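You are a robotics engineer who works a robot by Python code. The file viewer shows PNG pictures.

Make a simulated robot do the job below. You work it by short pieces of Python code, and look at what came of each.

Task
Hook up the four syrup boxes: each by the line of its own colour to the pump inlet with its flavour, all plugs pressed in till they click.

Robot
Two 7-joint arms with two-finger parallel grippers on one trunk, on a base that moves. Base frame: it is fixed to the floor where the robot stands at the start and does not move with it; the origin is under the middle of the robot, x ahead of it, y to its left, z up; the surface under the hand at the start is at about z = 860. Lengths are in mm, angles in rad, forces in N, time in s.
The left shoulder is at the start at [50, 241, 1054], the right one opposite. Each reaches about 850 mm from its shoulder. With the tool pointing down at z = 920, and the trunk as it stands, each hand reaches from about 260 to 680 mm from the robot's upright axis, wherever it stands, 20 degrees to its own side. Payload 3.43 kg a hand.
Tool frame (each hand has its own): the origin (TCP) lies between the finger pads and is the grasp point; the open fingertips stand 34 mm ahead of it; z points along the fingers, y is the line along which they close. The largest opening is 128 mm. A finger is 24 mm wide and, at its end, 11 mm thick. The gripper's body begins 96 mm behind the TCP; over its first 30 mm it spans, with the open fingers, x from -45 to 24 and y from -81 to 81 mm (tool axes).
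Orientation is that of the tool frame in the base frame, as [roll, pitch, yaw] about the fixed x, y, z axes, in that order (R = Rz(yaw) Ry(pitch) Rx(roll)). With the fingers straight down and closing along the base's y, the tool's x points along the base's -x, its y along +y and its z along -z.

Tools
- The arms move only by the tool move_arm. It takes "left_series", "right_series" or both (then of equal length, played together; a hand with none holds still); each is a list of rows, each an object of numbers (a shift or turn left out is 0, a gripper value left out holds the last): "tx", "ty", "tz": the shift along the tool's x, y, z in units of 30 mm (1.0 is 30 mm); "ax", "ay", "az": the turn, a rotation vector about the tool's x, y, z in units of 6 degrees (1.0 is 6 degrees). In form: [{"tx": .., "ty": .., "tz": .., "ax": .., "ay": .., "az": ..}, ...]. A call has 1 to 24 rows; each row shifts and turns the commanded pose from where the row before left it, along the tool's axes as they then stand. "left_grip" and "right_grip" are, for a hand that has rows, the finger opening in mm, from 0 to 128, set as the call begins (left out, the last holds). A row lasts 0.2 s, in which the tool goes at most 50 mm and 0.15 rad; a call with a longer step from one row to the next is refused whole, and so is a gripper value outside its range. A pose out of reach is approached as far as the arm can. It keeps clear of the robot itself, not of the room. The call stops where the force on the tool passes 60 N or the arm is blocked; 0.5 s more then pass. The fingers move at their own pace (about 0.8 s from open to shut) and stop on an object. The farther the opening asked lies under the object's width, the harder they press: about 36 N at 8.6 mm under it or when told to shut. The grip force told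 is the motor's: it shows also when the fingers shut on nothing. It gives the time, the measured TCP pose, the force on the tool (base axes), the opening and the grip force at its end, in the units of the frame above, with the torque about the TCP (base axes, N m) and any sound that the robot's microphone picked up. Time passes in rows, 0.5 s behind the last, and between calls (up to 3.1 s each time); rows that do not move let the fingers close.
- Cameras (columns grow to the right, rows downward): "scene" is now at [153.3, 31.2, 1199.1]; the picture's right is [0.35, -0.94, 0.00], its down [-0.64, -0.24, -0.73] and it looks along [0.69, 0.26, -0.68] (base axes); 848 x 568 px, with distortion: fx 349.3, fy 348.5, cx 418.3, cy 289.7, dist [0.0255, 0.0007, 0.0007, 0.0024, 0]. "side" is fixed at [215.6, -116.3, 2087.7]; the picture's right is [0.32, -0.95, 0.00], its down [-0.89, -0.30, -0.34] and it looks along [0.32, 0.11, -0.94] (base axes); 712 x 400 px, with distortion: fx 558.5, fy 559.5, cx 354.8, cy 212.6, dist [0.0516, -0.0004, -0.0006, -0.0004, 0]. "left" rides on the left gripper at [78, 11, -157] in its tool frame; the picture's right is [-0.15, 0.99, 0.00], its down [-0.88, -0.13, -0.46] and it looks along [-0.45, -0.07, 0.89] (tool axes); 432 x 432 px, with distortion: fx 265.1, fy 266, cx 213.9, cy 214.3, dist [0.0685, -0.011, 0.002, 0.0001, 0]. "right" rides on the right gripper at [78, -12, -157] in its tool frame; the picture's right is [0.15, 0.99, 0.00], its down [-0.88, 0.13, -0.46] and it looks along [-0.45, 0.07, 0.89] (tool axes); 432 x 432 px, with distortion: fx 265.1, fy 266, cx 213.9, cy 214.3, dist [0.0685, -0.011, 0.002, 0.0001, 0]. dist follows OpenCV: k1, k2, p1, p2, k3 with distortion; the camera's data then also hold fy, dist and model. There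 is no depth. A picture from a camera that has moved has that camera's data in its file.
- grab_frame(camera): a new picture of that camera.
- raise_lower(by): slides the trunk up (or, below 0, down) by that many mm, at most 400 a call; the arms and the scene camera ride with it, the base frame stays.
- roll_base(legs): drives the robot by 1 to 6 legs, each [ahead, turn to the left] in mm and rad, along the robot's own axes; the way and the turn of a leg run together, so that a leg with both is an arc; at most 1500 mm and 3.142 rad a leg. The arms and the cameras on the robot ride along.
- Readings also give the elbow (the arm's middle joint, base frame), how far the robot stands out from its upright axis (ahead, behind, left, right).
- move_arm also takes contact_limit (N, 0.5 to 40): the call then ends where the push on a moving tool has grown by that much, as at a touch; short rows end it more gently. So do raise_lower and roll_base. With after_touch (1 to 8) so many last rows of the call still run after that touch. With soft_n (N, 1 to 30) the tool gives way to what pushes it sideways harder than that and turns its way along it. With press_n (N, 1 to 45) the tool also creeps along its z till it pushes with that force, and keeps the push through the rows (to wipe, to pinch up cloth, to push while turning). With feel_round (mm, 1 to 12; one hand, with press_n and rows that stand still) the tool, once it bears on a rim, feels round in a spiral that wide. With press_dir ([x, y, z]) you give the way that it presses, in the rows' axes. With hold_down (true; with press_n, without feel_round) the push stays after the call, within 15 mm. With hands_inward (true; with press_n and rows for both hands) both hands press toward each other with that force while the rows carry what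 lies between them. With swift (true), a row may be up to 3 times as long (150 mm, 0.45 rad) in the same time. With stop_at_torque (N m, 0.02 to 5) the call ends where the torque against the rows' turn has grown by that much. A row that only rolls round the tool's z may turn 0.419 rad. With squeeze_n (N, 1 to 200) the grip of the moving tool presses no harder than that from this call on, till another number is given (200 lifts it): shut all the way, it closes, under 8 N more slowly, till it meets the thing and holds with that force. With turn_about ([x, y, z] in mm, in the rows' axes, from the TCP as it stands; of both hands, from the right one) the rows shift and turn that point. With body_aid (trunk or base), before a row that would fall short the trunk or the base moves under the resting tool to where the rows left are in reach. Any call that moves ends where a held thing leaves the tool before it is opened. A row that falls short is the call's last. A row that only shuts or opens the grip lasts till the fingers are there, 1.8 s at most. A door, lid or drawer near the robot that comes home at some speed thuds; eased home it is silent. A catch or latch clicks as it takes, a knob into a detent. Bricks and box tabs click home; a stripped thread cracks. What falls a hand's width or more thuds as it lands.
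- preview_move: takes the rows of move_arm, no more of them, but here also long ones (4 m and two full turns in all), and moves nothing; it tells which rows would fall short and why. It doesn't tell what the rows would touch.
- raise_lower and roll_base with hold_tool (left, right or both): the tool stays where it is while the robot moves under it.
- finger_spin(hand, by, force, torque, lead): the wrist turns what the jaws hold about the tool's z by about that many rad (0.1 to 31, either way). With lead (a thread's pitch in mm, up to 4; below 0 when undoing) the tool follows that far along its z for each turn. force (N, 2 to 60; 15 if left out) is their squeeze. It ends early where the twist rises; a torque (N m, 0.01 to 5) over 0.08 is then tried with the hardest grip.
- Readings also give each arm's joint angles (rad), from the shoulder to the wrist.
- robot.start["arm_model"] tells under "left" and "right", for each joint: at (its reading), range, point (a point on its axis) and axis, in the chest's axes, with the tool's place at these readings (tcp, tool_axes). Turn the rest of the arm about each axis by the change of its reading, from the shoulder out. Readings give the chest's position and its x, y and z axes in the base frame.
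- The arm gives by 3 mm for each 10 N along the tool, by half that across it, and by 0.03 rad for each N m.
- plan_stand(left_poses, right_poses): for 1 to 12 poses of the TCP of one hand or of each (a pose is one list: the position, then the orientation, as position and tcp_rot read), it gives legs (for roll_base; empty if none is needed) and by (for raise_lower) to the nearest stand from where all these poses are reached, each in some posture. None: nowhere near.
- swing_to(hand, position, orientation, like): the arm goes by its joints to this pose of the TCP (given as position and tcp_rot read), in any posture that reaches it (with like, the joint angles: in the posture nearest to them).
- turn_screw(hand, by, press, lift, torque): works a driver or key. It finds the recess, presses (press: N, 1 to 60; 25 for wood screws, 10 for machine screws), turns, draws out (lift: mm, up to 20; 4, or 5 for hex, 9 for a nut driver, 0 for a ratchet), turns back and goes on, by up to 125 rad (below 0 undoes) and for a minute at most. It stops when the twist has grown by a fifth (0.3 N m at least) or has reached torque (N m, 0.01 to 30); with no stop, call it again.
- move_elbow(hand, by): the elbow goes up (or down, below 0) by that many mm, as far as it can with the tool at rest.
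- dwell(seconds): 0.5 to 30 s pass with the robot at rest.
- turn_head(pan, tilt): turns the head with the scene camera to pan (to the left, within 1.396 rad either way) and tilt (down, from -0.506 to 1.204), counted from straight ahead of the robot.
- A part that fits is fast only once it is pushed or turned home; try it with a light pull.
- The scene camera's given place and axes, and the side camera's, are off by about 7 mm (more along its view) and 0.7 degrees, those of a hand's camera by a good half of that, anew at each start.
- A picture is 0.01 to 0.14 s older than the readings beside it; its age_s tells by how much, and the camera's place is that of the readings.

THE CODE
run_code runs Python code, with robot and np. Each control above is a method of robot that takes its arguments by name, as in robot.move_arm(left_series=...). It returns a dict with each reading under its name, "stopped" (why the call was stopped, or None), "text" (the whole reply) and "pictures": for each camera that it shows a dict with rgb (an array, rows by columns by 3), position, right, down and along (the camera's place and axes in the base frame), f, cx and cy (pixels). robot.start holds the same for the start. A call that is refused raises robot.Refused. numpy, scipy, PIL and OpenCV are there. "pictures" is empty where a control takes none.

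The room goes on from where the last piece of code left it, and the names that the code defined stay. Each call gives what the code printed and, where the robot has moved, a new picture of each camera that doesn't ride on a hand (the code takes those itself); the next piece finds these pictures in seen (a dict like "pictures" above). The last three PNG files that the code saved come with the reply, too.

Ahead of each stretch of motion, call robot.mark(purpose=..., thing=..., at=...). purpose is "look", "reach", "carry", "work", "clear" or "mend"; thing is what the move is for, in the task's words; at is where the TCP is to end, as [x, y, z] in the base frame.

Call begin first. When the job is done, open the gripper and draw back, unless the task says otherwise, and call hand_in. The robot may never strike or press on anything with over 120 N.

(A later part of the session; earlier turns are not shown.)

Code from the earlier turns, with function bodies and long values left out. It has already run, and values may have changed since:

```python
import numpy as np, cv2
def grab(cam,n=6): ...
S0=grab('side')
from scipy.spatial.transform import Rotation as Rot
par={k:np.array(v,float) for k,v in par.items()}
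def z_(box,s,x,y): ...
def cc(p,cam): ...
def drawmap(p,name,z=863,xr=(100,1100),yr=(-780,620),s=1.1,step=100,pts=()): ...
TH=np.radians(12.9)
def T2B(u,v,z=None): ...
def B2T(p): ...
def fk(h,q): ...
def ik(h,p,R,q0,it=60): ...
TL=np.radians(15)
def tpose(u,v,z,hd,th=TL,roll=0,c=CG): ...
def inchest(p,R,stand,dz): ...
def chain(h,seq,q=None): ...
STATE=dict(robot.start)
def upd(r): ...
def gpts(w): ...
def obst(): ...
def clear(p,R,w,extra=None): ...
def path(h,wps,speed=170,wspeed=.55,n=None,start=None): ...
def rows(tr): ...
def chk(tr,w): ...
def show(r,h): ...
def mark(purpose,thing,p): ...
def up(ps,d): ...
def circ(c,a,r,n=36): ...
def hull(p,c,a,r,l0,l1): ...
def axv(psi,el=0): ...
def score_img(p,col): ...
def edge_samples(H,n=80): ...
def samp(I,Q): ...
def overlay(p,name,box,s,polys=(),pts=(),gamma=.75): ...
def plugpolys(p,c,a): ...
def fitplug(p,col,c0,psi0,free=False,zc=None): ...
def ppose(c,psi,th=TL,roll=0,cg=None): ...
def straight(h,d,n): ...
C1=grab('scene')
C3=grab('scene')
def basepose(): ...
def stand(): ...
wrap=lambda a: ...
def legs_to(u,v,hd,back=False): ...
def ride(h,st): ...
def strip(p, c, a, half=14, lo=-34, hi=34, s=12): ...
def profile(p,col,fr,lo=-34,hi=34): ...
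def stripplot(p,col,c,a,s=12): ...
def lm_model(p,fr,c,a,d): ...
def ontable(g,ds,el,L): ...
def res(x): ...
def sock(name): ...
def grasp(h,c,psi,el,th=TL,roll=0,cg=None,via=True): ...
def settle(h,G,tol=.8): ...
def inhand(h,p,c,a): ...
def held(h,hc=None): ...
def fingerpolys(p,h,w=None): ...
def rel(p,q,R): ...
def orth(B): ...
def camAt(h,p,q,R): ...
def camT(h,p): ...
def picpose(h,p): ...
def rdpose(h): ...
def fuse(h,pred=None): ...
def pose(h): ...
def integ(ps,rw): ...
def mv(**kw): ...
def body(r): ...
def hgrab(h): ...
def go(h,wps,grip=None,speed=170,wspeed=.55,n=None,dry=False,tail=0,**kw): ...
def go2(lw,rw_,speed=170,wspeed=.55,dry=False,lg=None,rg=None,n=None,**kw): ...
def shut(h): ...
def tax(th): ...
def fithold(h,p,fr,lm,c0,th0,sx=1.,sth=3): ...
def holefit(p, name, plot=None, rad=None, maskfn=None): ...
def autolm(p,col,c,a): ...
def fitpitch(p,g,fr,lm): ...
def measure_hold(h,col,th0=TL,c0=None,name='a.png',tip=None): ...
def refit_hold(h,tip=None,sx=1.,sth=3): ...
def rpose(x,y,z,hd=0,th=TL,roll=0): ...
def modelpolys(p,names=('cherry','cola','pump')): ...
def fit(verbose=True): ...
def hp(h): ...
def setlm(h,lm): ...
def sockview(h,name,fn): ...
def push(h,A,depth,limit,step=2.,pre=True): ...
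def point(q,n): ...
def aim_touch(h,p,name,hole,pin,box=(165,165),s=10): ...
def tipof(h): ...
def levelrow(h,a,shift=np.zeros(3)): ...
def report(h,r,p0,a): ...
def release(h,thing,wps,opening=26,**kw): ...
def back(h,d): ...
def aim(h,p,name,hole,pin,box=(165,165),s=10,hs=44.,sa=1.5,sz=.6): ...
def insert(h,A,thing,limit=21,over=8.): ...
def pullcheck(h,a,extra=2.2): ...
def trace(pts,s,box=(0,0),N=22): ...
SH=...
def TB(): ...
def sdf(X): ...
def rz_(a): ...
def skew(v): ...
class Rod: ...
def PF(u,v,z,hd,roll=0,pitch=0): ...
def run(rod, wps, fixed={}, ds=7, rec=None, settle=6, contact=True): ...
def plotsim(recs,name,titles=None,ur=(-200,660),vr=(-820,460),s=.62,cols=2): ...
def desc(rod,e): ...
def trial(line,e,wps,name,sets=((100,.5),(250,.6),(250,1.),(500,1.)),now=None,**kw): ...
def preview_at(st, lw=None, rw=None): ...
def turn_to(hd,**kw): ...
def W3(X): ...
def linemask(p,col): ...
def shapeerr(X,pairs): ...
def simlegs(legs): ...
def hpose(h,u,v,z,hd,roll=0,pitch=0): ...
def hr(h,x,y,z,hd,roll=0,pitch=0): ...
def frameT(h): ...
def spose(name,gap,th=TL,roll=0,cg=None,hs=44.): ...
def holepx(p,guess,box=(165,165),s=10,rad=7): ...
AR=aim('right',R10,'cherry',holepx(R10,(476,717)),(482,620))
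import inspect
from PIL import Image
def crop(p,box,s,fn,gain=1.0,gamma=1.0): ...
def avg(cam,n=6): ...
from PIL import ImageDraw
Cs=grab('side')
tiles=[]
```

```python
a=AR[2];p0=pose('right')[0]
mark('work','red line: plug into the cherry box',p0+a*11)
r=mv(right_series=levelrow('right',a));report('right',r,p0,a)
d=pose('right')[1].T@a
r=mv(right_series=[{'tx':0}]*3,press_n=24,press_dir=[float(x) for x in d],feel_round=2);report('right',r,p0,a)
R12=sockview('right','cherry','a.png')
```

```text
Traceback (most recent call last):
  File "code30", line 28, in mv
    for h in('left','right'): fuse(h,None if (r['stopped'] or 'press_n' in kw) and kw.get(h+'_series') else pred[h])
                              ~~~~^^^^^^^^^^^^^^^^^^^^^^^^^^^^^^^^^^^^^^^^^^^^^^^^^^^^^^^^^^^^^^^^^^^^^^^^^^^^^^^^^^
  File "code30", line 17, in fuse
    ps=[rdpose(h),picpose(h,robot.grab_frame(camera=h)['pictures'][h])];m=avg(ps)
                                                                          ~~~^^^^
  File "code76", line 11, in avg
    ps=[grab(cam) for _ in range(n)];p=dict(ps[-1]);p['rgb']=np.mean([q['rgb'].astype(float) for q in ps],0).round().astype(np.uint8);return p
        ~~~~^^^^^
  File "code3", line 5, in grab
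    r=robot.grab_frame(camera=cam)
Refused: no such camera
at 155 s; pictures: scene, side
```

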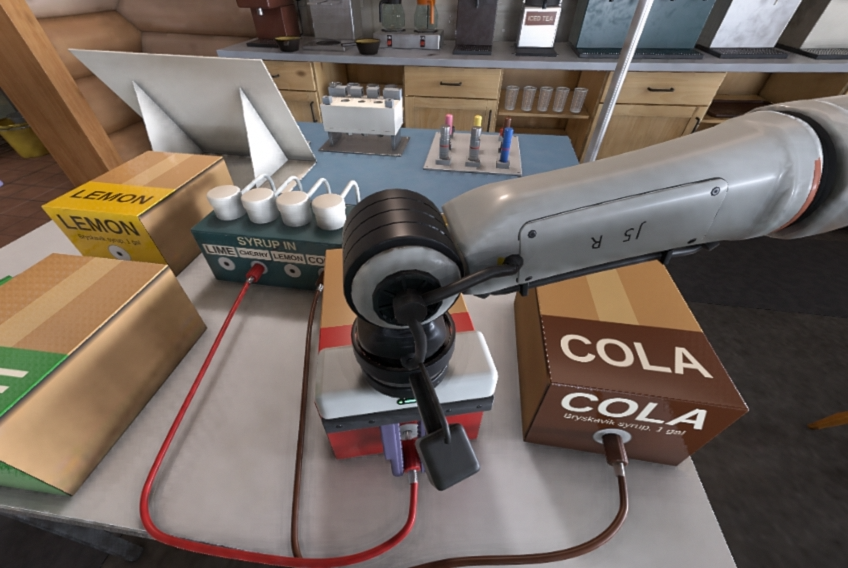

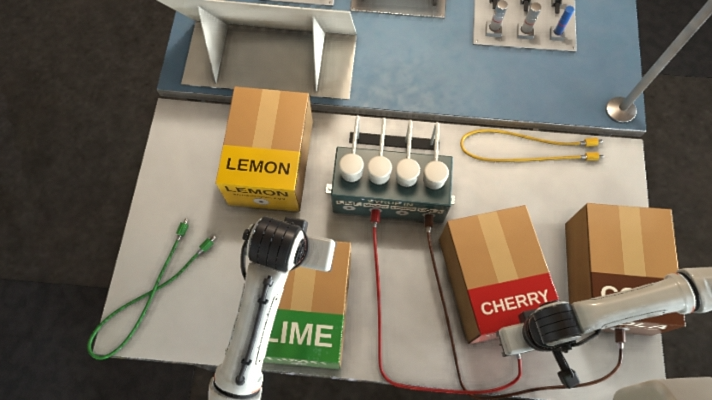

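```python
def avg(ps,w=None):
    w=np.ones(len(ps)) if w is None else np.array(w,float);w=w/w.sum()
    return sum(a*p[0] for a,p in zip(w,ps)),orth(sum(a*p[1] for a,p in zip(w,ps)))
fuse('left');fuse('right')
print(pose('right')[0]-p0,STATE['right_ft_force'],STATE['right_wrist_torque'],np.degrees(np.cross(a,held('right')[1])),tipof('right'))
R12=hgrab('right');crop(R12,(190,155,245,245),12,'a.png',1.2,.7)
```

```text
[-1.03  1.04 -0.71] [0.2, -2.4, -3.5] [-0.07, 0.02, -0.17] [-0.07  0.12 -0.15] [ 488.31 -363.77  901.75]
at 155 s; pictures: a.png
```

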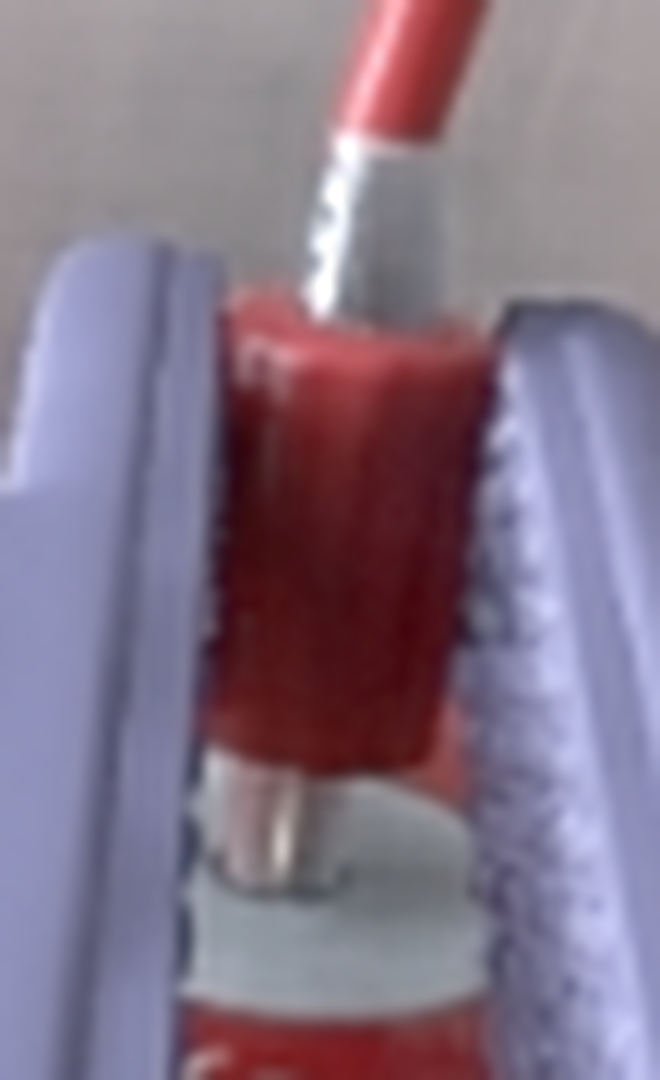

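```python
p0=pose('right')[0];d=pose('right')[1].T@a
r=mv(right_series=[{'tx':0}]*3,press_n=24,press_dir=[float(x) for x in d],feel_round=1.5);report('right',r,p0,a)
R12=sockview('right','cherry','a.png')
```

```text
went 14.1 side [ 0.54 -0.91  1.2 ] F axial 1.6 F [1.6, 0.4, 1.4] M [0.0, 0.01, -0.08] axis [-1.03  1.74  0.05]
  > time: 157.9
  > the right tool went since the first touch: [9.9, 5.1, 0.9]
  > heard: snap
  > stopped in row 3 (right hand): it sank and bears again, or is held from two sides; the commanded pose is now the measured one
at 158 s; pictures: scene, side, a.png
```

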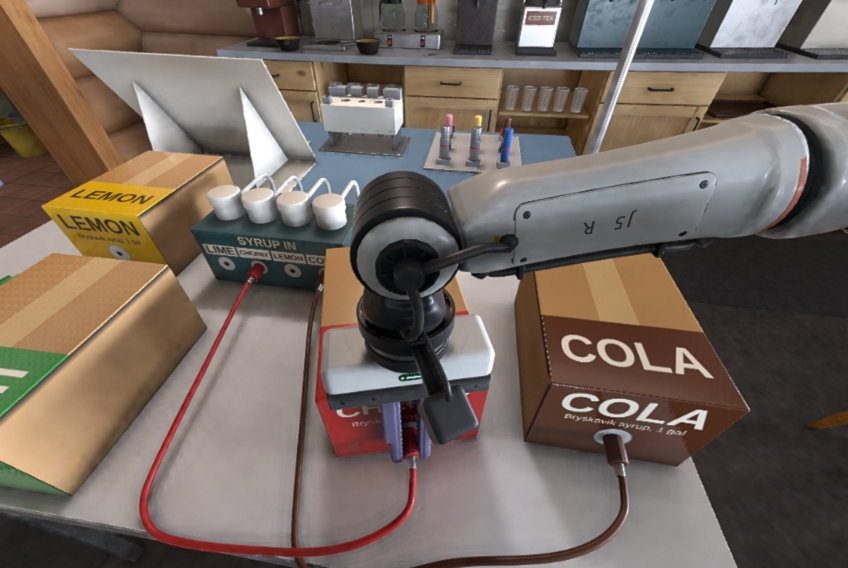

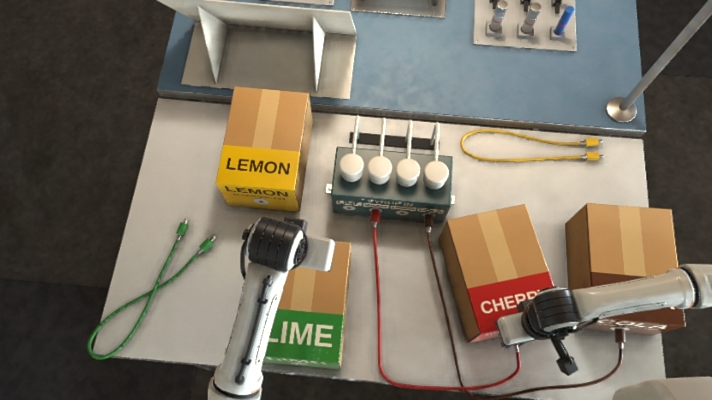

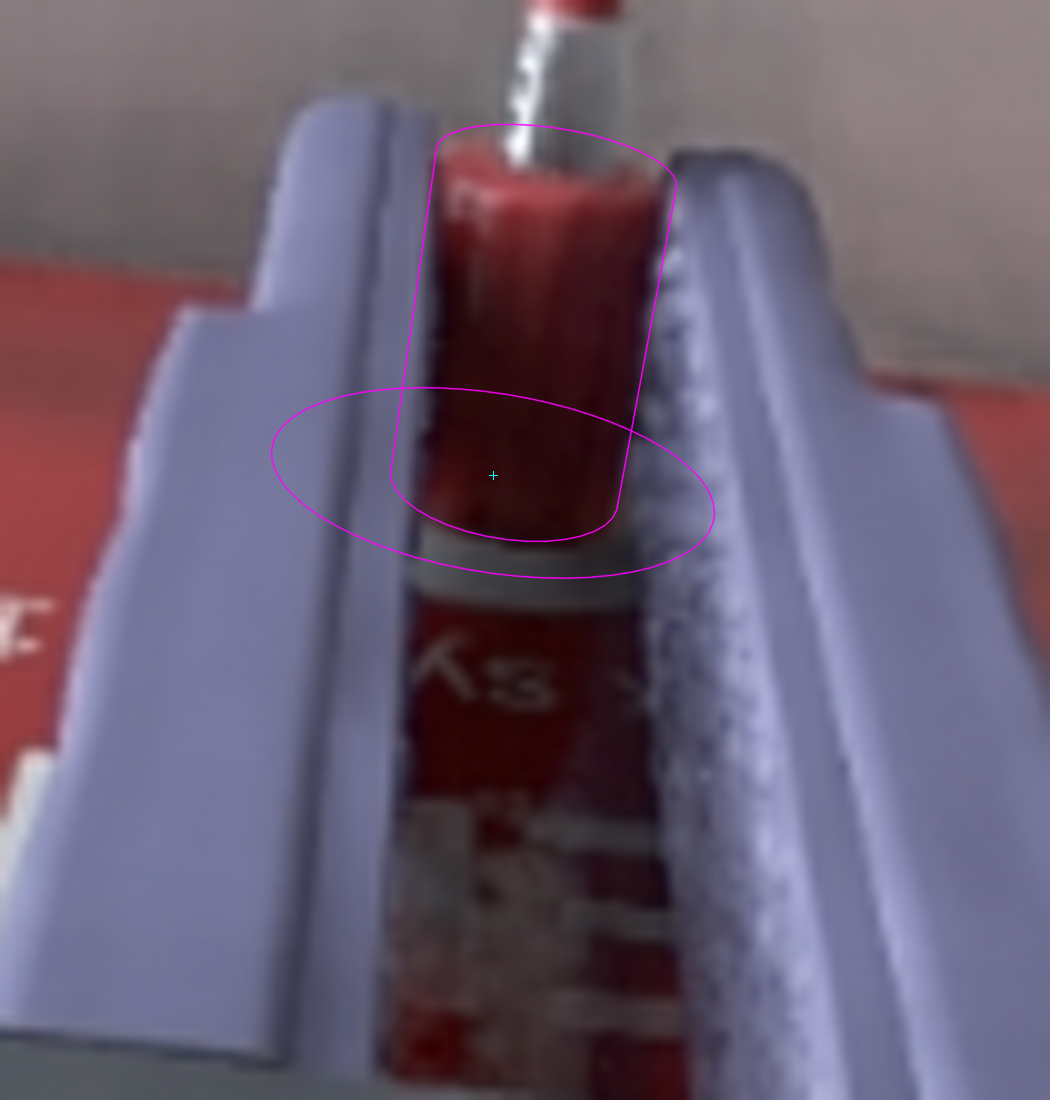

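```python
mark('work','red line: light pull on the plug in the cherry box',pose('right')[0]-a*2)
r=pullcheck('right',a,2.6)
Cs=grab('side');drawmap(cc(Cs,'side'),'a.png',(-100,720),(-850,450),1.1,100)
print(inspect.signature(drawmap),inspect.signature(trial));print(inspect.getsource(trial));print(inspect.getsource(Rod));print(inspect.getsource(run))
```

```text
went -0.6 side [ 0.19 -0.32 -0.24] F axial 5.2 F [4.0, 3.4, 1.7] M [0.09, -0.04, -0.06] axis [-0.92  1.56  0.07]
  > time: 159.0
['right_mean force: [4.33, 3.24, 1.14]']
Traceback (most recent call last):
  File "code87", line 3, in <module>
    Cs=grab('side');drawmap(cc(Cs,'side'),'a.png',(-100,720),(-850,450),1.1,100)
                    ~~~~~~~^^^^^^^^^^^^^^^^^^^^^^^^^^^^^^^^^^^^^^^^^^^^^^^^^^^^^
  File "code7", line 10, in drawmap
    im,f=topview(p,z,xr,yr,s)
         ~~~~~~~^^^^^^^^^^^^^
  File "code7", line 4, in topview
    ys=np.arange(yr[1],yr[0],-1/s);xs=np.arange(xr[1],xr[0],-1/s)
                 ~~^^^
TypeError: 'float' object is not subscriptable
at 159 s; pictures: scene, side
```

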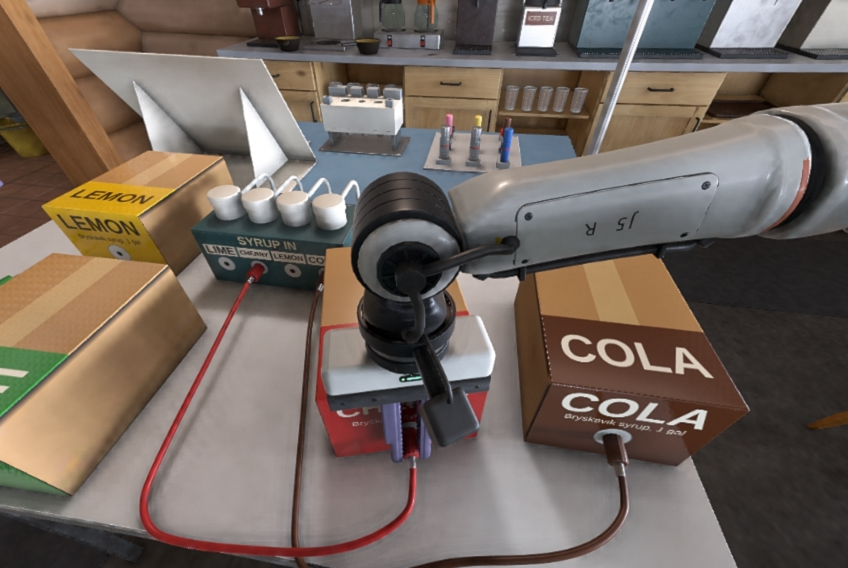

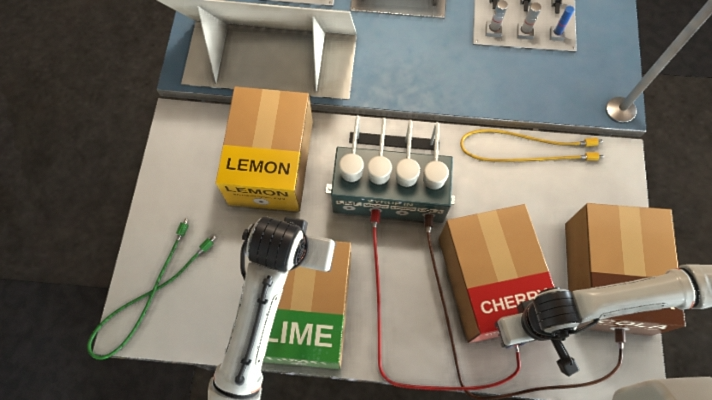

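```python
import time
def trial2(line,e,wps,sets=((100,.8),(150,.7),(250,.5),(70,1.)),EI=1.15e7,now=None):
    recs=[];tt=[];rods=[]
    for mp,mu in sets:
        rod=Rod(SH[line],EI,mp,mu,now=now)
        for _ in range(5): rod.step({})
        rec=[rod.X()];run(rod,{e:wps},rec=rec);recs.append(rec);tt.append(f'mp{mp} mu{mu} free '+desc(rod,-1-e));print(tt[-1]);rods.append(rod)
    return recs,tt,rods
t0=time.time();RECS=[];TT=[]
cands={
'R:high over cherry':(-1,[PF(550,-650,70,-84),PF(450,-620,220,-95),PF(260,-600,300,-120)]),
'R:far front':(-1,[PF(550,-650,70,-84),PF(450,-620,200,-95),PF(280,-640,230,-120),PF(130,-680,230,-130)]),
'L:over cherry':(0,[PF(595,-655,70,-79),PF(520,-570,220,-60),PF(330,-350,300,-20)]),
'L:over pump':(0,[PF(595,-655,70,-79),PF(520,-550,240,-50),PF(330,-230,330,10)]),
'L:keep hd':(0,[PF(595,-655,70,-79),PF(500,-600,220,-70),PF(300,-420,260,-60)]),
'L:front':(0,[PF(595,-655,70,-79),PF(500,-580,220,-60),PF(200,-300,280,0)]),
}
for k,(e,w) in cands.items():
    print(k);rc,tt,_=trial2('yellow',e,w,sets=((100,.8),(250,.5)));RECS+=rc;TT+=[k+' '+t for t in tt]
plotsim(RECS,'a.png',TT,ur=(0,660),vr=(-850,0),s=.55,cols=4);print(time.time()-t0)
```

```text
R:high over cherry
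mp100 mu0.8 free [ 401. -628.   19.] hd -81 el -39
mp250 mu0.5 free [ 476. -613.   18.] hd -57 el -36
R:far front
mp100 mu0.8 free [ 424. -704.   14.] hd -66 el -27
mp250 mu0.5 free [ 470. -674.   14.] hd -48 el -27
L:over cherry
mp100 mu0.8 free [ 401. -643.   11.] hd -81 el -9
mp250 mu0.5 free [ 422. -483.   11.] hd -61 el -14
L:over pump
mp100 mu0.8 free [ 544. -363.   38.] hd -13 el -11
mp250 mu0.5 free [ 391. -332.   15.] hd -15 el -27
L:keep hd
mp100 mu0.8 free [ 412. -619.  119.] hd -76 el 14
mp250 mu0.5 free [ 437. -632.   11.] hd -68 el -9
L:front
mp100 mu0.8 free [ 398. -524.   11.] hd -72 el -13
mp250 mu0.5 free [ 406. -526.   10.] hd -70 el -6
72.95716667175293
at 159 s; pictures: a.png
```

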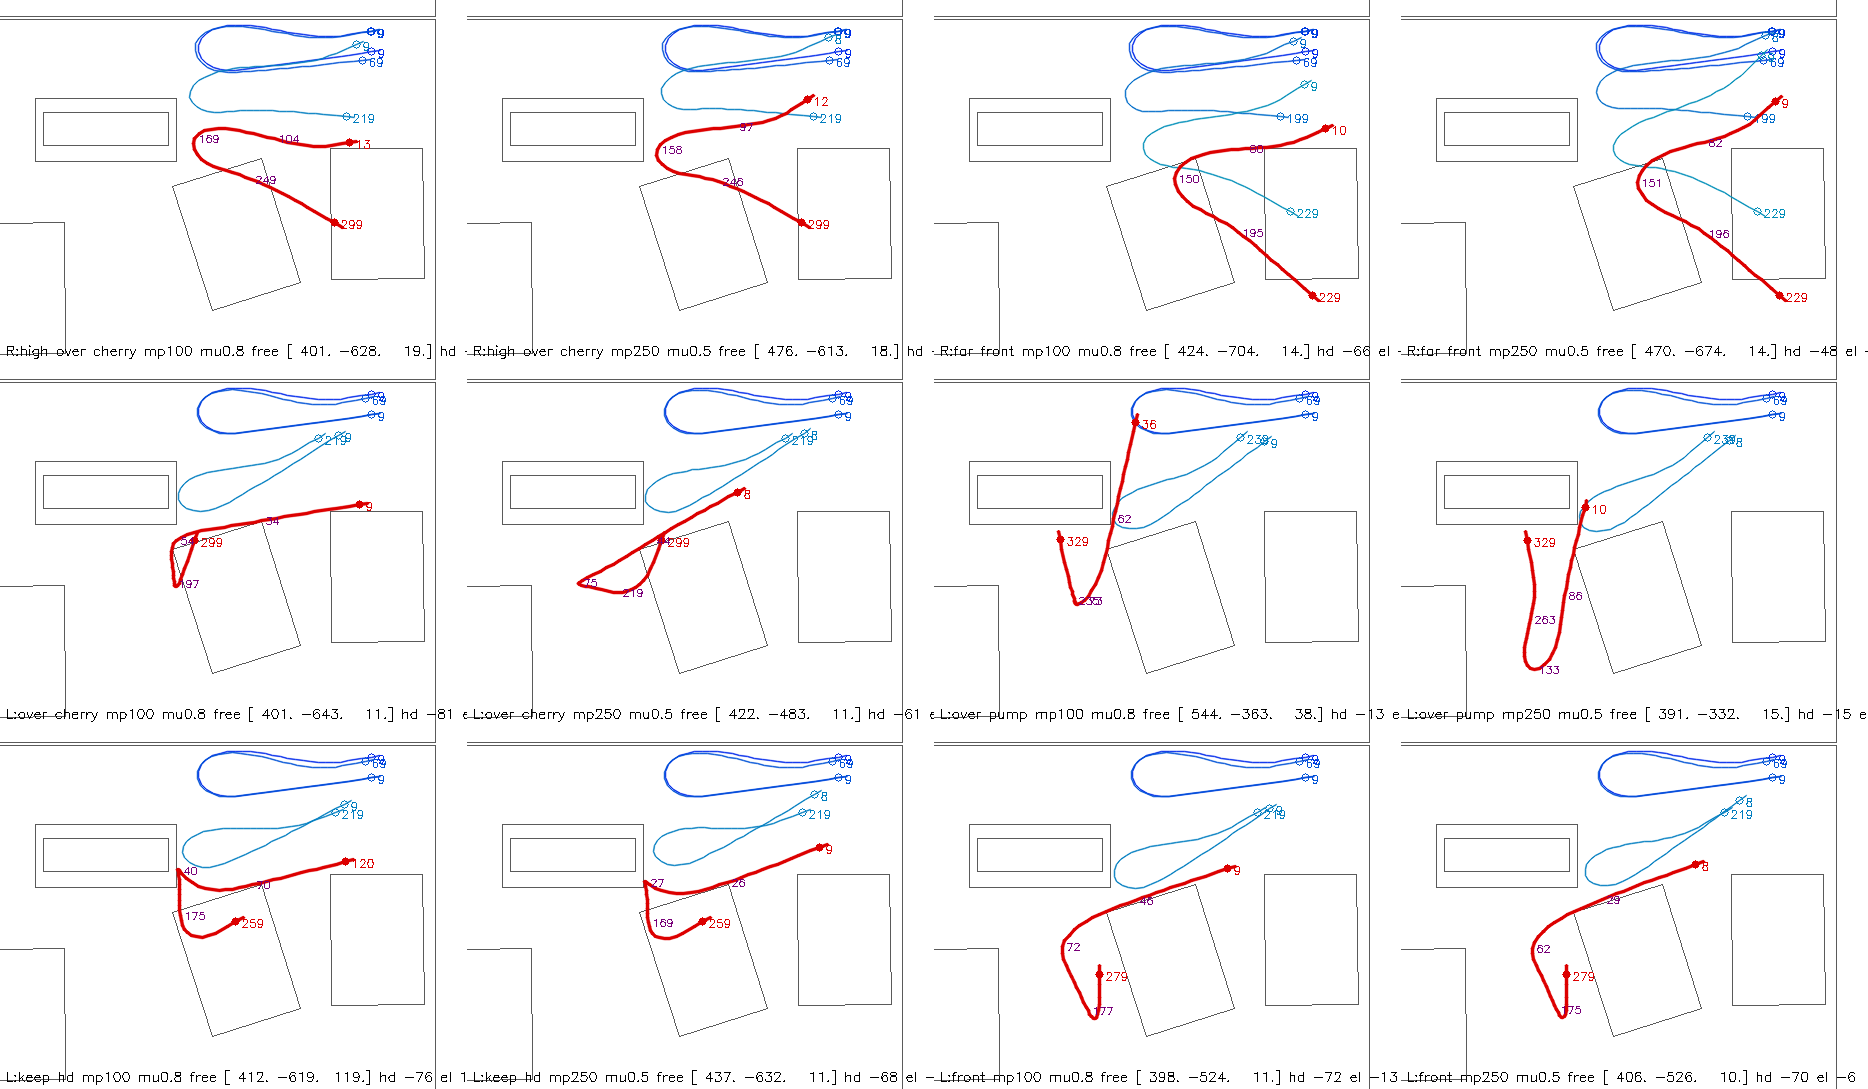

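```python
RECS=[];TT=[]
cands={
'A':[PF(550,-650,70,-84),PF(450,-620,190,-95),PF(300,-620,175,-115),PF(190,-640,165,-125)],
'B':[PF(550,-650,70,-84),PF(450,-620,190,-95),PF(300,-620,175,-115),PF(130,-650,165,-140)],
'C':[PF(550,-650,70,-84),PF(450,-620,190,-95),PF(300,-600,175,-125),PF(170,-600,165,-150)],
'D':[PF(550,-650,70,-84),PF(450,-620,190,-90),PF(300,-600,175,-100),PF(150,-600,165,-110)],
}
for k,w in cands.items():
    print(k);rc,tt,_=trial2('yellow',-1,w,sets=((100,.8),(150,.7),(250,.5)));RECS+=rc;TT+=[k+' '+t for t in tt]
plotsim(RECS,'a.png',TT,ur=(0,660),vr=(-850,-150),s=.62,cols=3)
```

```text
A
mp100 mu0.8 free [ 456. -683.   12.] hd -61 el -20
mp150 mu0.7 free [ 494. -666.   12.] hd -51 el -20
mp250 mu0.5 free [ 487. -756.   11.] hd -62 el -16
B
mp100 mu0.8 free [ 437. -706.   12.] hd -58 el -21
mp150 mu0.7 free [ 477. -678.   12.] hd -45 el -20
mp250 mu0.5 free [ 419. -797.    6.] hd -70 el -16
C
mp100 mu0.8 free [ 460. -700.   12.] hd -66 el -19
mp150 mu0.7 free [ 511. -680.   12.] hd -53 el -19
mp250 mu0.5 free [ 534. -667.   11.] hd -46 el -18
D
mp100 mu0.8 free [ 412. -646.   12.] hd -65 el -21
mp150 mu0.7 free [ 412. -631.   12.] hd -63 el -20
mp250 mu0.5 free [ 432. -610.   12.] hd -54 el -20
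at 159 s; pictures: a.png
```

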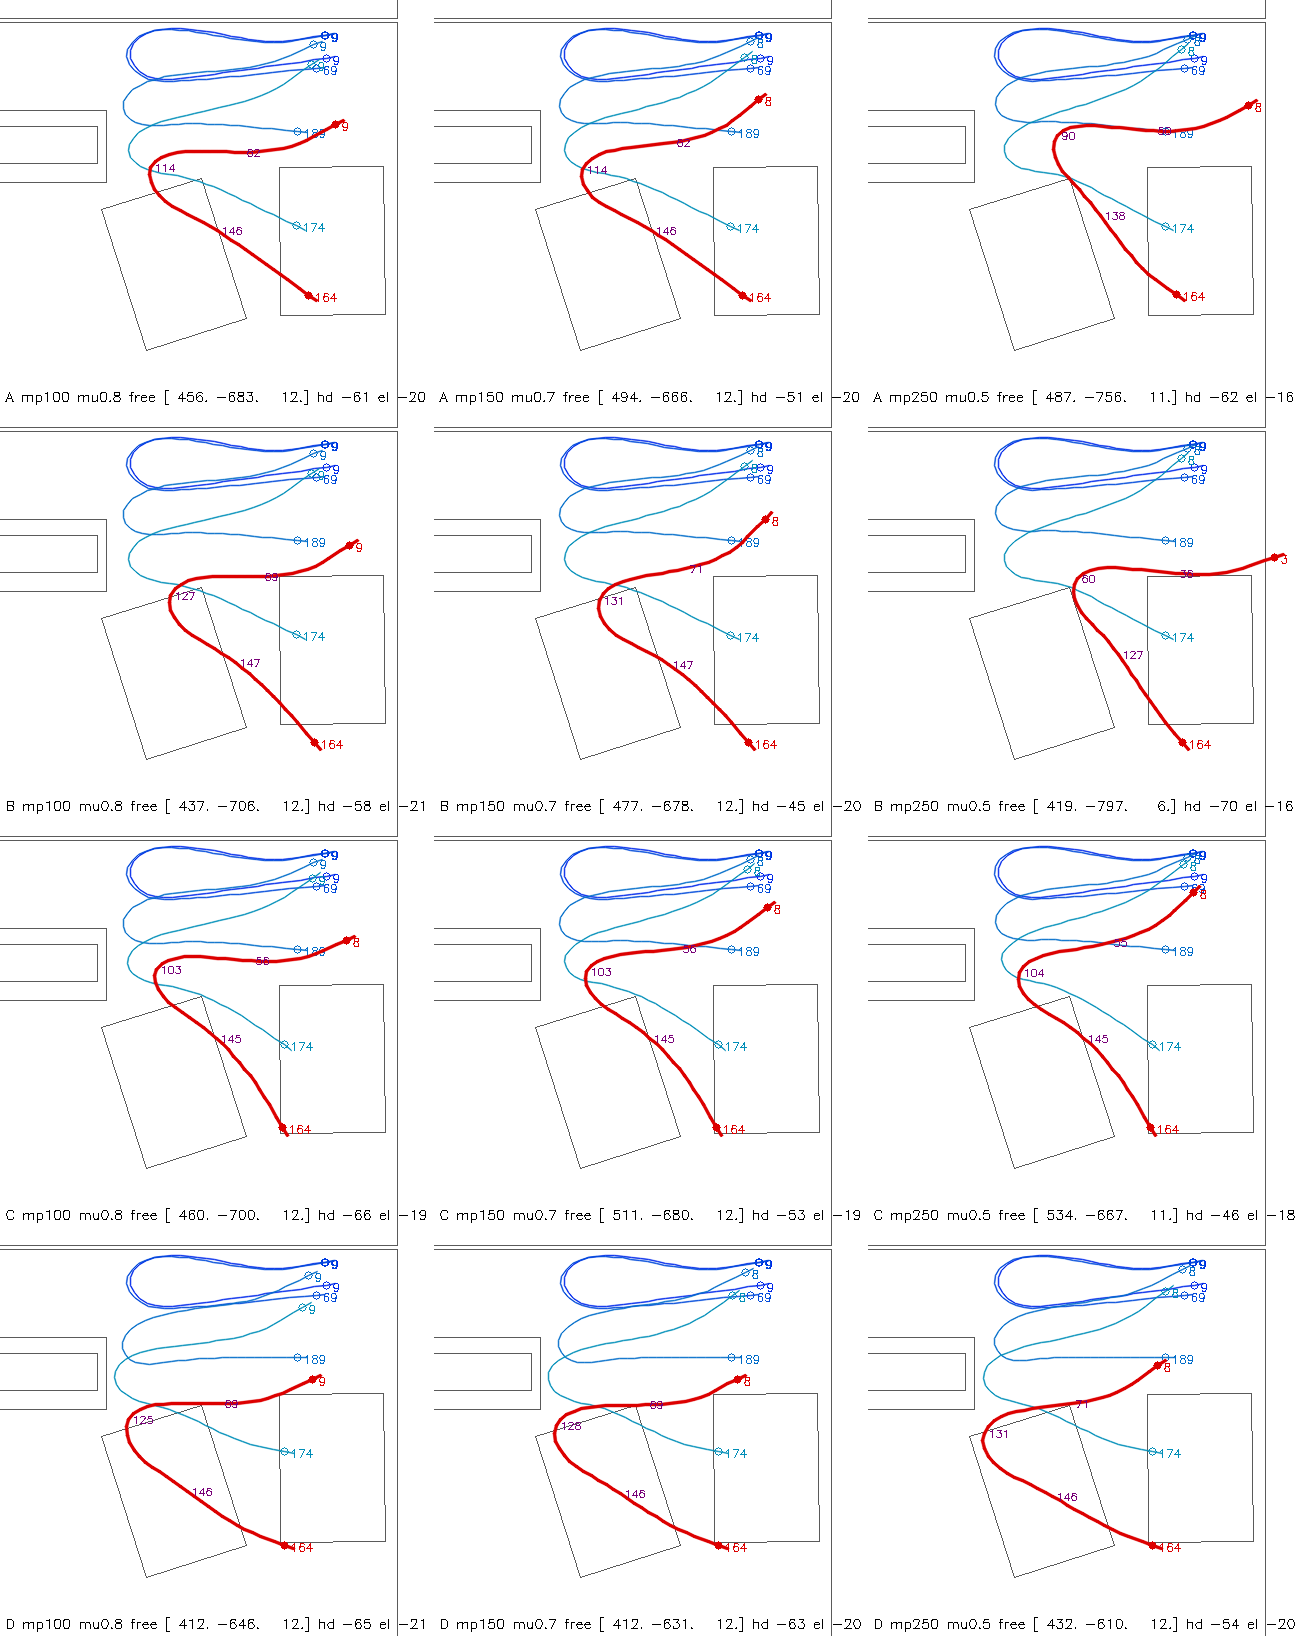

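```python
print(stand(),STATE['chest position'])
qR=np.array(STATE['right_joint angles']);qL=np.array(STATE['left_joint angles'])
dz=STATE['chest position'][2]-1052.8
for hd in(35,45,55):
  for th in(15,8,0):
    st=(-218,-533,hd)
    chain('right',[('up',st,dz,tpose(200,-520,250,20,0)),('pre',st,dz,tpose(520,-640,160,-70,np.radians(th)))][:0]+[],qR)
    q=qR
    for ps in [tpose(150,-350,260,17+hd-9,0),tpose(400,-550,220,-30,np.radians(th)),tpose(562,-664.5,120,-83.7,np.radians(th)),tpose(562,-664.5,9.3,-83.7,np.radians(th))]:
        p,R=inchest(*ps,st,dz);p0_,R0_=fk('right',q)[:2];rv=Rot.from_matrix(R0_.T@R).as_rotvec()
        for s in np.linspace(0,1,12)[1:]: q,e=ik('right',p0_+(p-p0_)*s,R0_@Rot.from_rotvec(rv*s).as_matrix(),q)
    print(hd,th,'err',round(e,1),q,'reach',round(np.linalg.norm(p-R[:,2]*236-fk('right',q)[2][1])))
for hd in(40,50):
    for th in(15,):
        preview_at((-218,-533,hd),rw=[up(pose('right'),0) if 0 else tpose(400,-550,260,-30,np.radians(th)),tpose(562,-664.5,140,-83.7,np.radians(th)),tpose(562,-664.5,9.3,-83.7,np.radians(th))])
```

```text
[-218.39 -532.69    8.99] [172.5, -505.0, 1147.1]
35 15 err 830.3 [ 0.76 -0.03 -0.49  0.05 -1.34  0.22 -2.57] reach 1070
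35 8 err 677.8 [ 0.21  0.24 -1.34  0.05 -1.31  0.65 -1.45] reach 1063
35 0 err 674.6 [ 0.22  0.2  -1.1   0.05 -1.34  0.65 -1.73] reach 1061
45 15 err 824.5 [ 0.66  0.15 -0.49  0.16 -1.48  0.19 -2.29] reach 1052
45 8 err 788.8 [ 0.67  0.23 -0.27  0.15 -1.47  0.18 -2.49] reach 1047
45 0 err 658.6 [ 0.08  0.36 -0.99  0.35 -1.44  0.61 -1.55] reach 1046
55 15 err 786.4 [ 0.56  0.26 -0.32  0.16 -1.49  0.2  -2.27] reach 1040
55 8 err 746.3 [ 0.66  0.37  0.08  0.05 -1.34  0.19 -2.85] reach 1035
55 0 err 657.8 [ 0.09  0.26 -0.66  0.05 -1.37  0.66 -1.86] reach 1035
(-218, -533, 40) right hand would fall short: row 10, 11, 12, 13, 14, 15, 16, 17, 18, 19, 20 (row 10: the arm is stretched; short by 24.0 mm and 0.052 rad; no clear posture reaches the last pose from here; with body_aid the robot looks for a place from which the rows are in reach)
(-218, -533, 50) right hand would fall short: row 11, 12, 13, 14, 15, 16, 17, 18, 19, 20 (row 11: the arm is stretched; short by 44.0 mm and 0.105 rad; no clear posture reaches the last pose from here; with body_aid the robot looks for a place from which the rows are in reach)
at 159 s; pictures: scene, side
```

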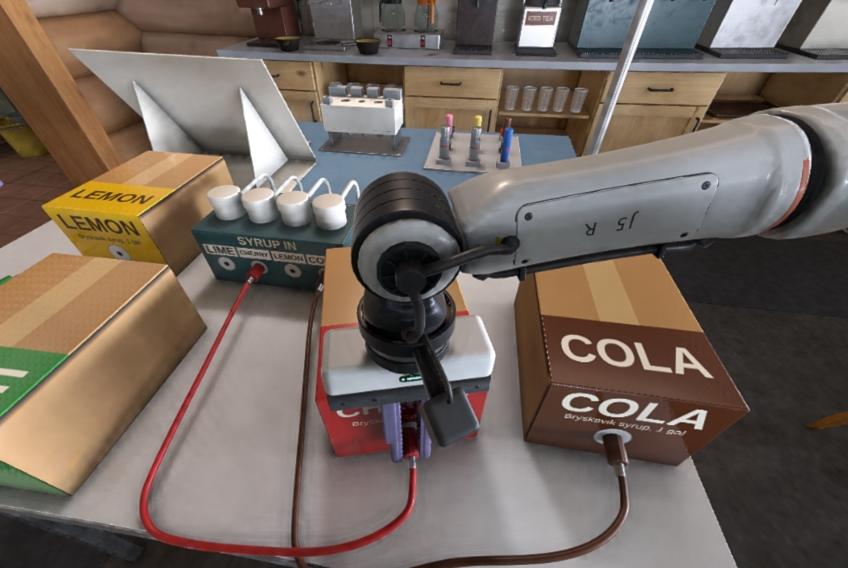

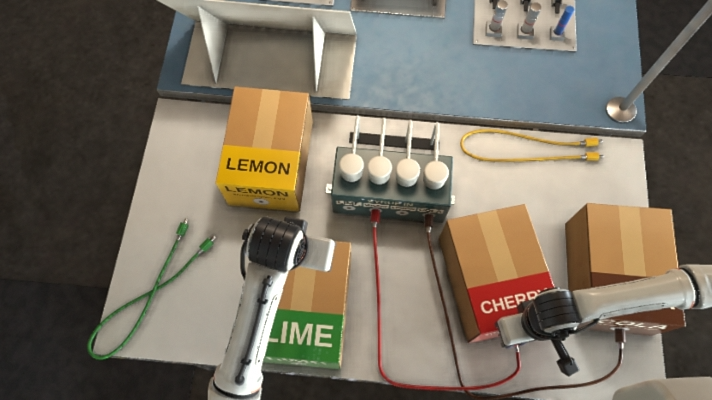

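```python
Z0=par['z0'][0]
def follow(h,q,st,dz,seq,verbose=True):
    worst=0
    for ps in seq:
        p,R=inchest(*ps,st,dz);p0_,R0_=fk(h,q)[:2];rv=Rot.from_matrix(R0_.T@R).as_rotvec()
        for s in np.linspace(0,1,12)[1:]: q,e=ik(h,p0_+(p-p0_)*s,R0_@Rot.from_rotvec(rv*s).as_matrix(),q)
        worst=max(worst,e)
    rch=np.linalg.norm(p-R[:,2]*236-fk(h,q)[2][1])
    if verbose: print(h,st,'err',round(e,1),round(worst,1),q,'reach',round(rch))
    return q,e,rch
for hd in(35,45,55):
  for th in(15,8):
    st=(-218,-533,hd);t=np.radians(th)
    follow('right',qR,st,dz,[tpose(150,-350,Z0+260,17+hd-9,0),tpose(400,-550,Z0+220,-30,t),tpose(562,-664.5,Z0+120,-83.7,t),tpose(562,-664.5,Z0+9.3,-83.7,t)])
for hd in(40,50):
    t=TL;preview_at((-218,-533,hd),rw=[tpose(400,-550,Z0+240,-30,t),tpose(562,-664.5,Z0+110,-83.7,t),tpose(562,-664.5,Z0+9.3,-83.7,t)])
```

```text
right (-218, -533, 35) err 0.0 0.0 [ 1.6   0.65 -1.87  0.46 -1.56  1.55 -1.26] reach 603
right (-218, -533, 35) err 0.0 0.0 [ 1.61  0.72 -1.83  0.49 -1.49  1.52 -1.3 ] reach 602
right (-218, -533, 45) err 0.0 0.0 [ 1.7   1.06 -1.93  0.86 -1.59  1.54 -1.1 ] reach 572
right (-218, -533, 45) err 0.0 0.0 [ 1.7   1.12 -1.89  0.86 -1.52  1.51 -1.17] reach 572
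right (-218, -533, 55) err 0.0 12.1 [ 2.21  1.33 -2.55  1.05 -1.5   1.47 -1.07] reach 548
right (-218, -533, 55) err 0.0 12.5 [ 2.28  1.4  -2.55  1.04 -1.46  1.46 -1.14] reach 550
(-218, -533, 40) every row is in reach
(-218, -533, 50) every row is in reach
at 159 s; pictures: scene, side
```

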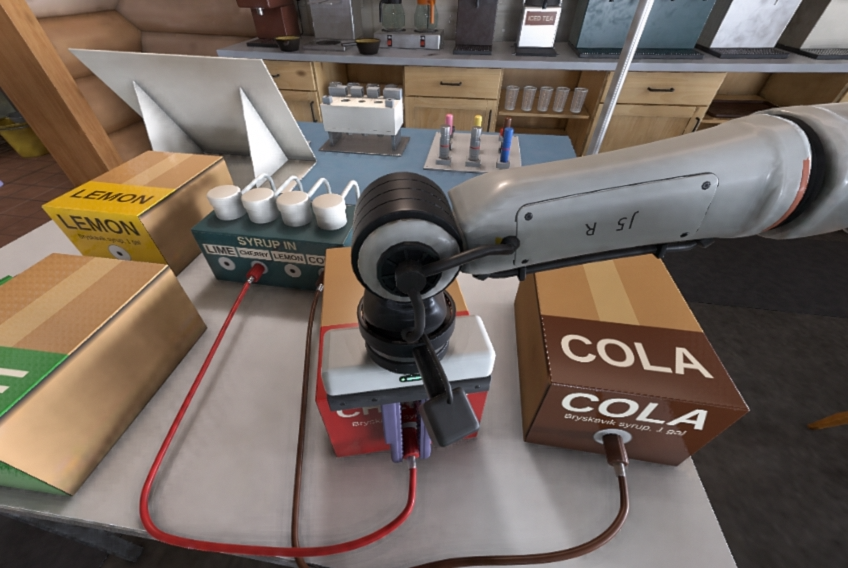

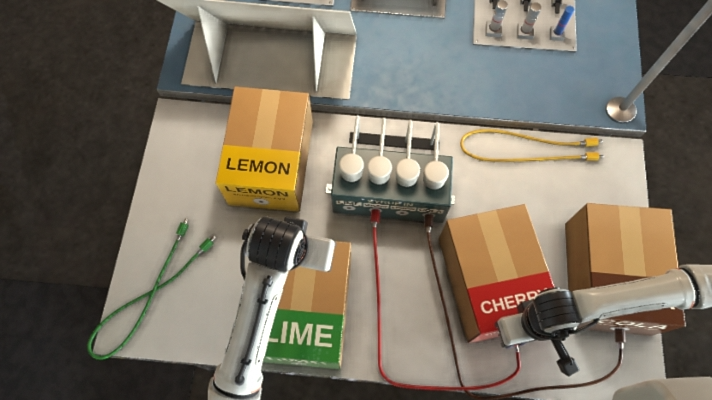

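```python
p,R=pose('right');a=AR[2]
w1=(p-a*9+[0,0,22],R);w2=(p-a*22+[0,0,135],Rot.from_rotvec(np.cross([0,0,1.],a)*-.1).as_matrix()@R)
w3=rpose(400,-170,Z0+215,-25,TL)
print(B2T(w3[0]),w3[0])
go('right',[w1,w2,w3],grip=26,dry=True)
```

```text
[ 193.28 -635.25 1101.91] [ 595.68 -515.27 1101.91]
rows 13 clear {'table': 40, 'cherry': 0}
every row is in reach
at 159 s; pictures: scene, side
```

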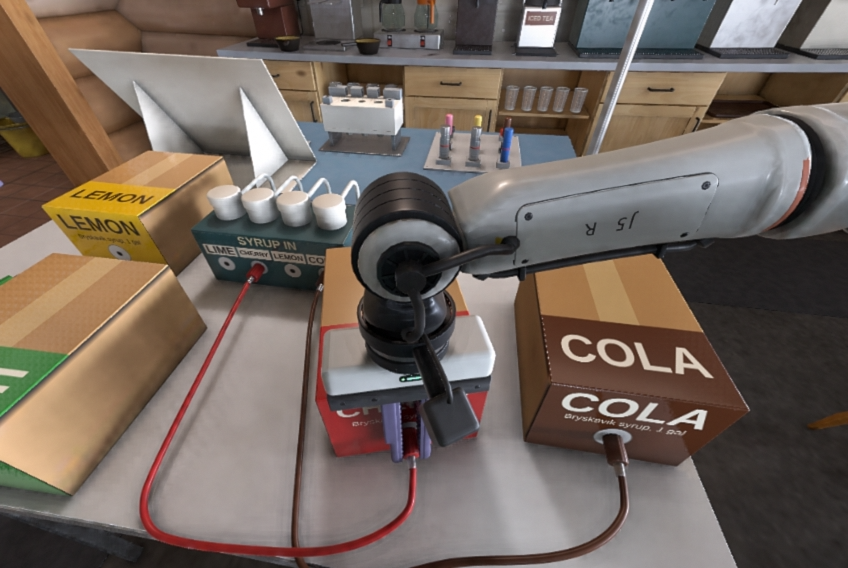

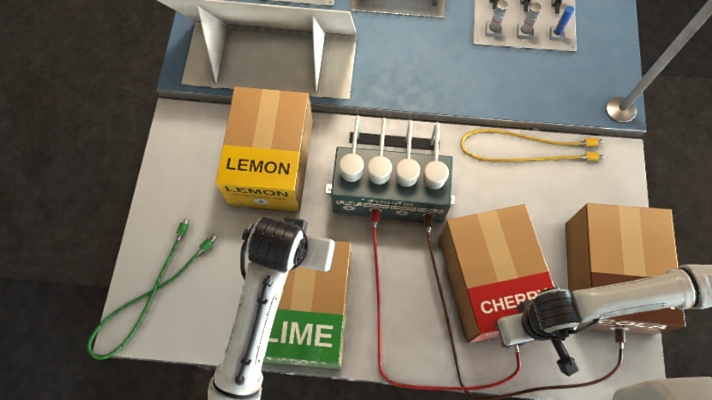

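```python
par['cherry'][:2]+=a[:2]*2.5
cl=[round(clear(*x,26)['cherry']) for x in path('right',[w1,w2,w3])];print(cl)
assert min(cl[2:])>=4
r=release('right','red line',[w1,w2,w3],opening=26)
mark('reach','yellow line: near plug',ride('right',(-218,-533,42)))
r=turn_to(42)
print(pose('right')[0],B2T(pose('right')[0]),STATE['chest position'])
```

```text
[0, 5, 12, 21, 25, 43, 55, 61, 67, 72, 74, 83, 100, 109]
open 26.6 [0.7, -1.1, 0.2]
rows 13 clear {'table': 40, 'cherry': 1}
stopped None | t 163.3 right [ 594.36 -515.68 1101.31] T [ 191.9  -635.36 1101.31] rot [-3.135, 0.256, 3.092] F [0.3, -0.3, 0.1] w 26.6 0.1 elb [573.4, -805.6, 1278.2]
  err [-1.32 -0.41 -0.59] [-0.22  0.21  0.11]
turn None [-215.6  -529.02   42.73]
[ 529.21 -280.25 1101.95] [ 180.96 -391.33 1101.95] [172.4, -505.3, 1147.2]
at 165 s; pictures: scene, side
```

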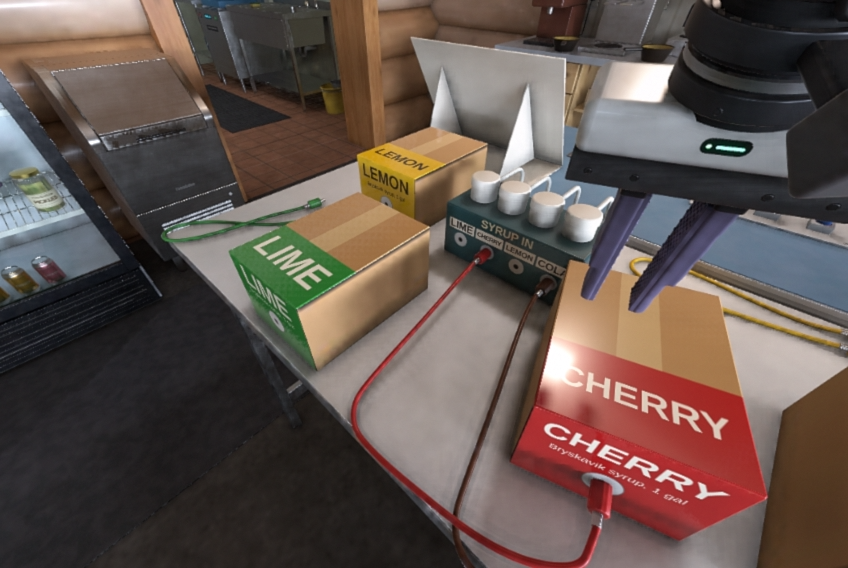

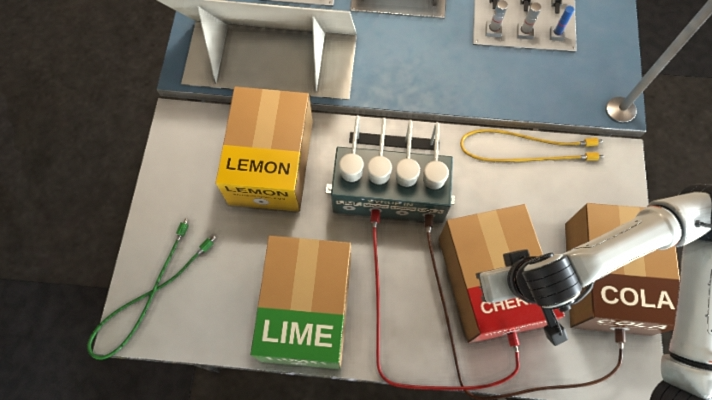

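```python
Y2=T2B(562.2,-664.5,Z0+9.3);psiY2=np.radians(-83.7)+TH
G=ppose(Y2,psiY2,TL);pre=up(G,42)
wp=[tpose(420,-540,Z0+205,-40),tpose(545,-655,Z0+120,-80),pre]
mark('reach','yellow line: near plug',G[0])
go('right',wp,dry=True)
r=go('right',wp)
R13=hgrab('right');pc=cc(R13,'right')
g=fitplug(pc,'yellow',Y2,psiY2)
g1_=fitplug(pc,'yellow',T2B(600.7,-664.2,Z0+9.3),np.radians(-78.7)+TH)
overlay(pc,'a.png',(130,60,330,260),5,plugpolys(pc,g[0],axv(g[1]))+plugpolys(pc,g1_[0],axv(g1_[1])),[])
```

```text
rows 23 clear {'table': 42}
every row is in reach
rows 23 clear {'table': 42}
stopped None | t 170.3 right [ 958.08 -452.71  938.03] T [ 560.5  -655.18  938.03] rot [-3.135, 0.262, 1.913] F [0.8, -0.6, 0.3] w 26.6 0.1 elb [709.4, -588.2, 1179.2]
  err [-0.33 -1.09 -0.18] [-0.06  0.19  0.21]
yellow c [ 962.51 -460.56  869.07] T [ 563.07 -663.81  869.07] hd -84.9 r,L 9.3 27.5
yellow c [1000.43 -451.8   869.07] T [ 601.99 -663.75  869.07] hd -78.7 r,L 9.3 27.5
at 170 s; pictures: scene, side, a.png
```

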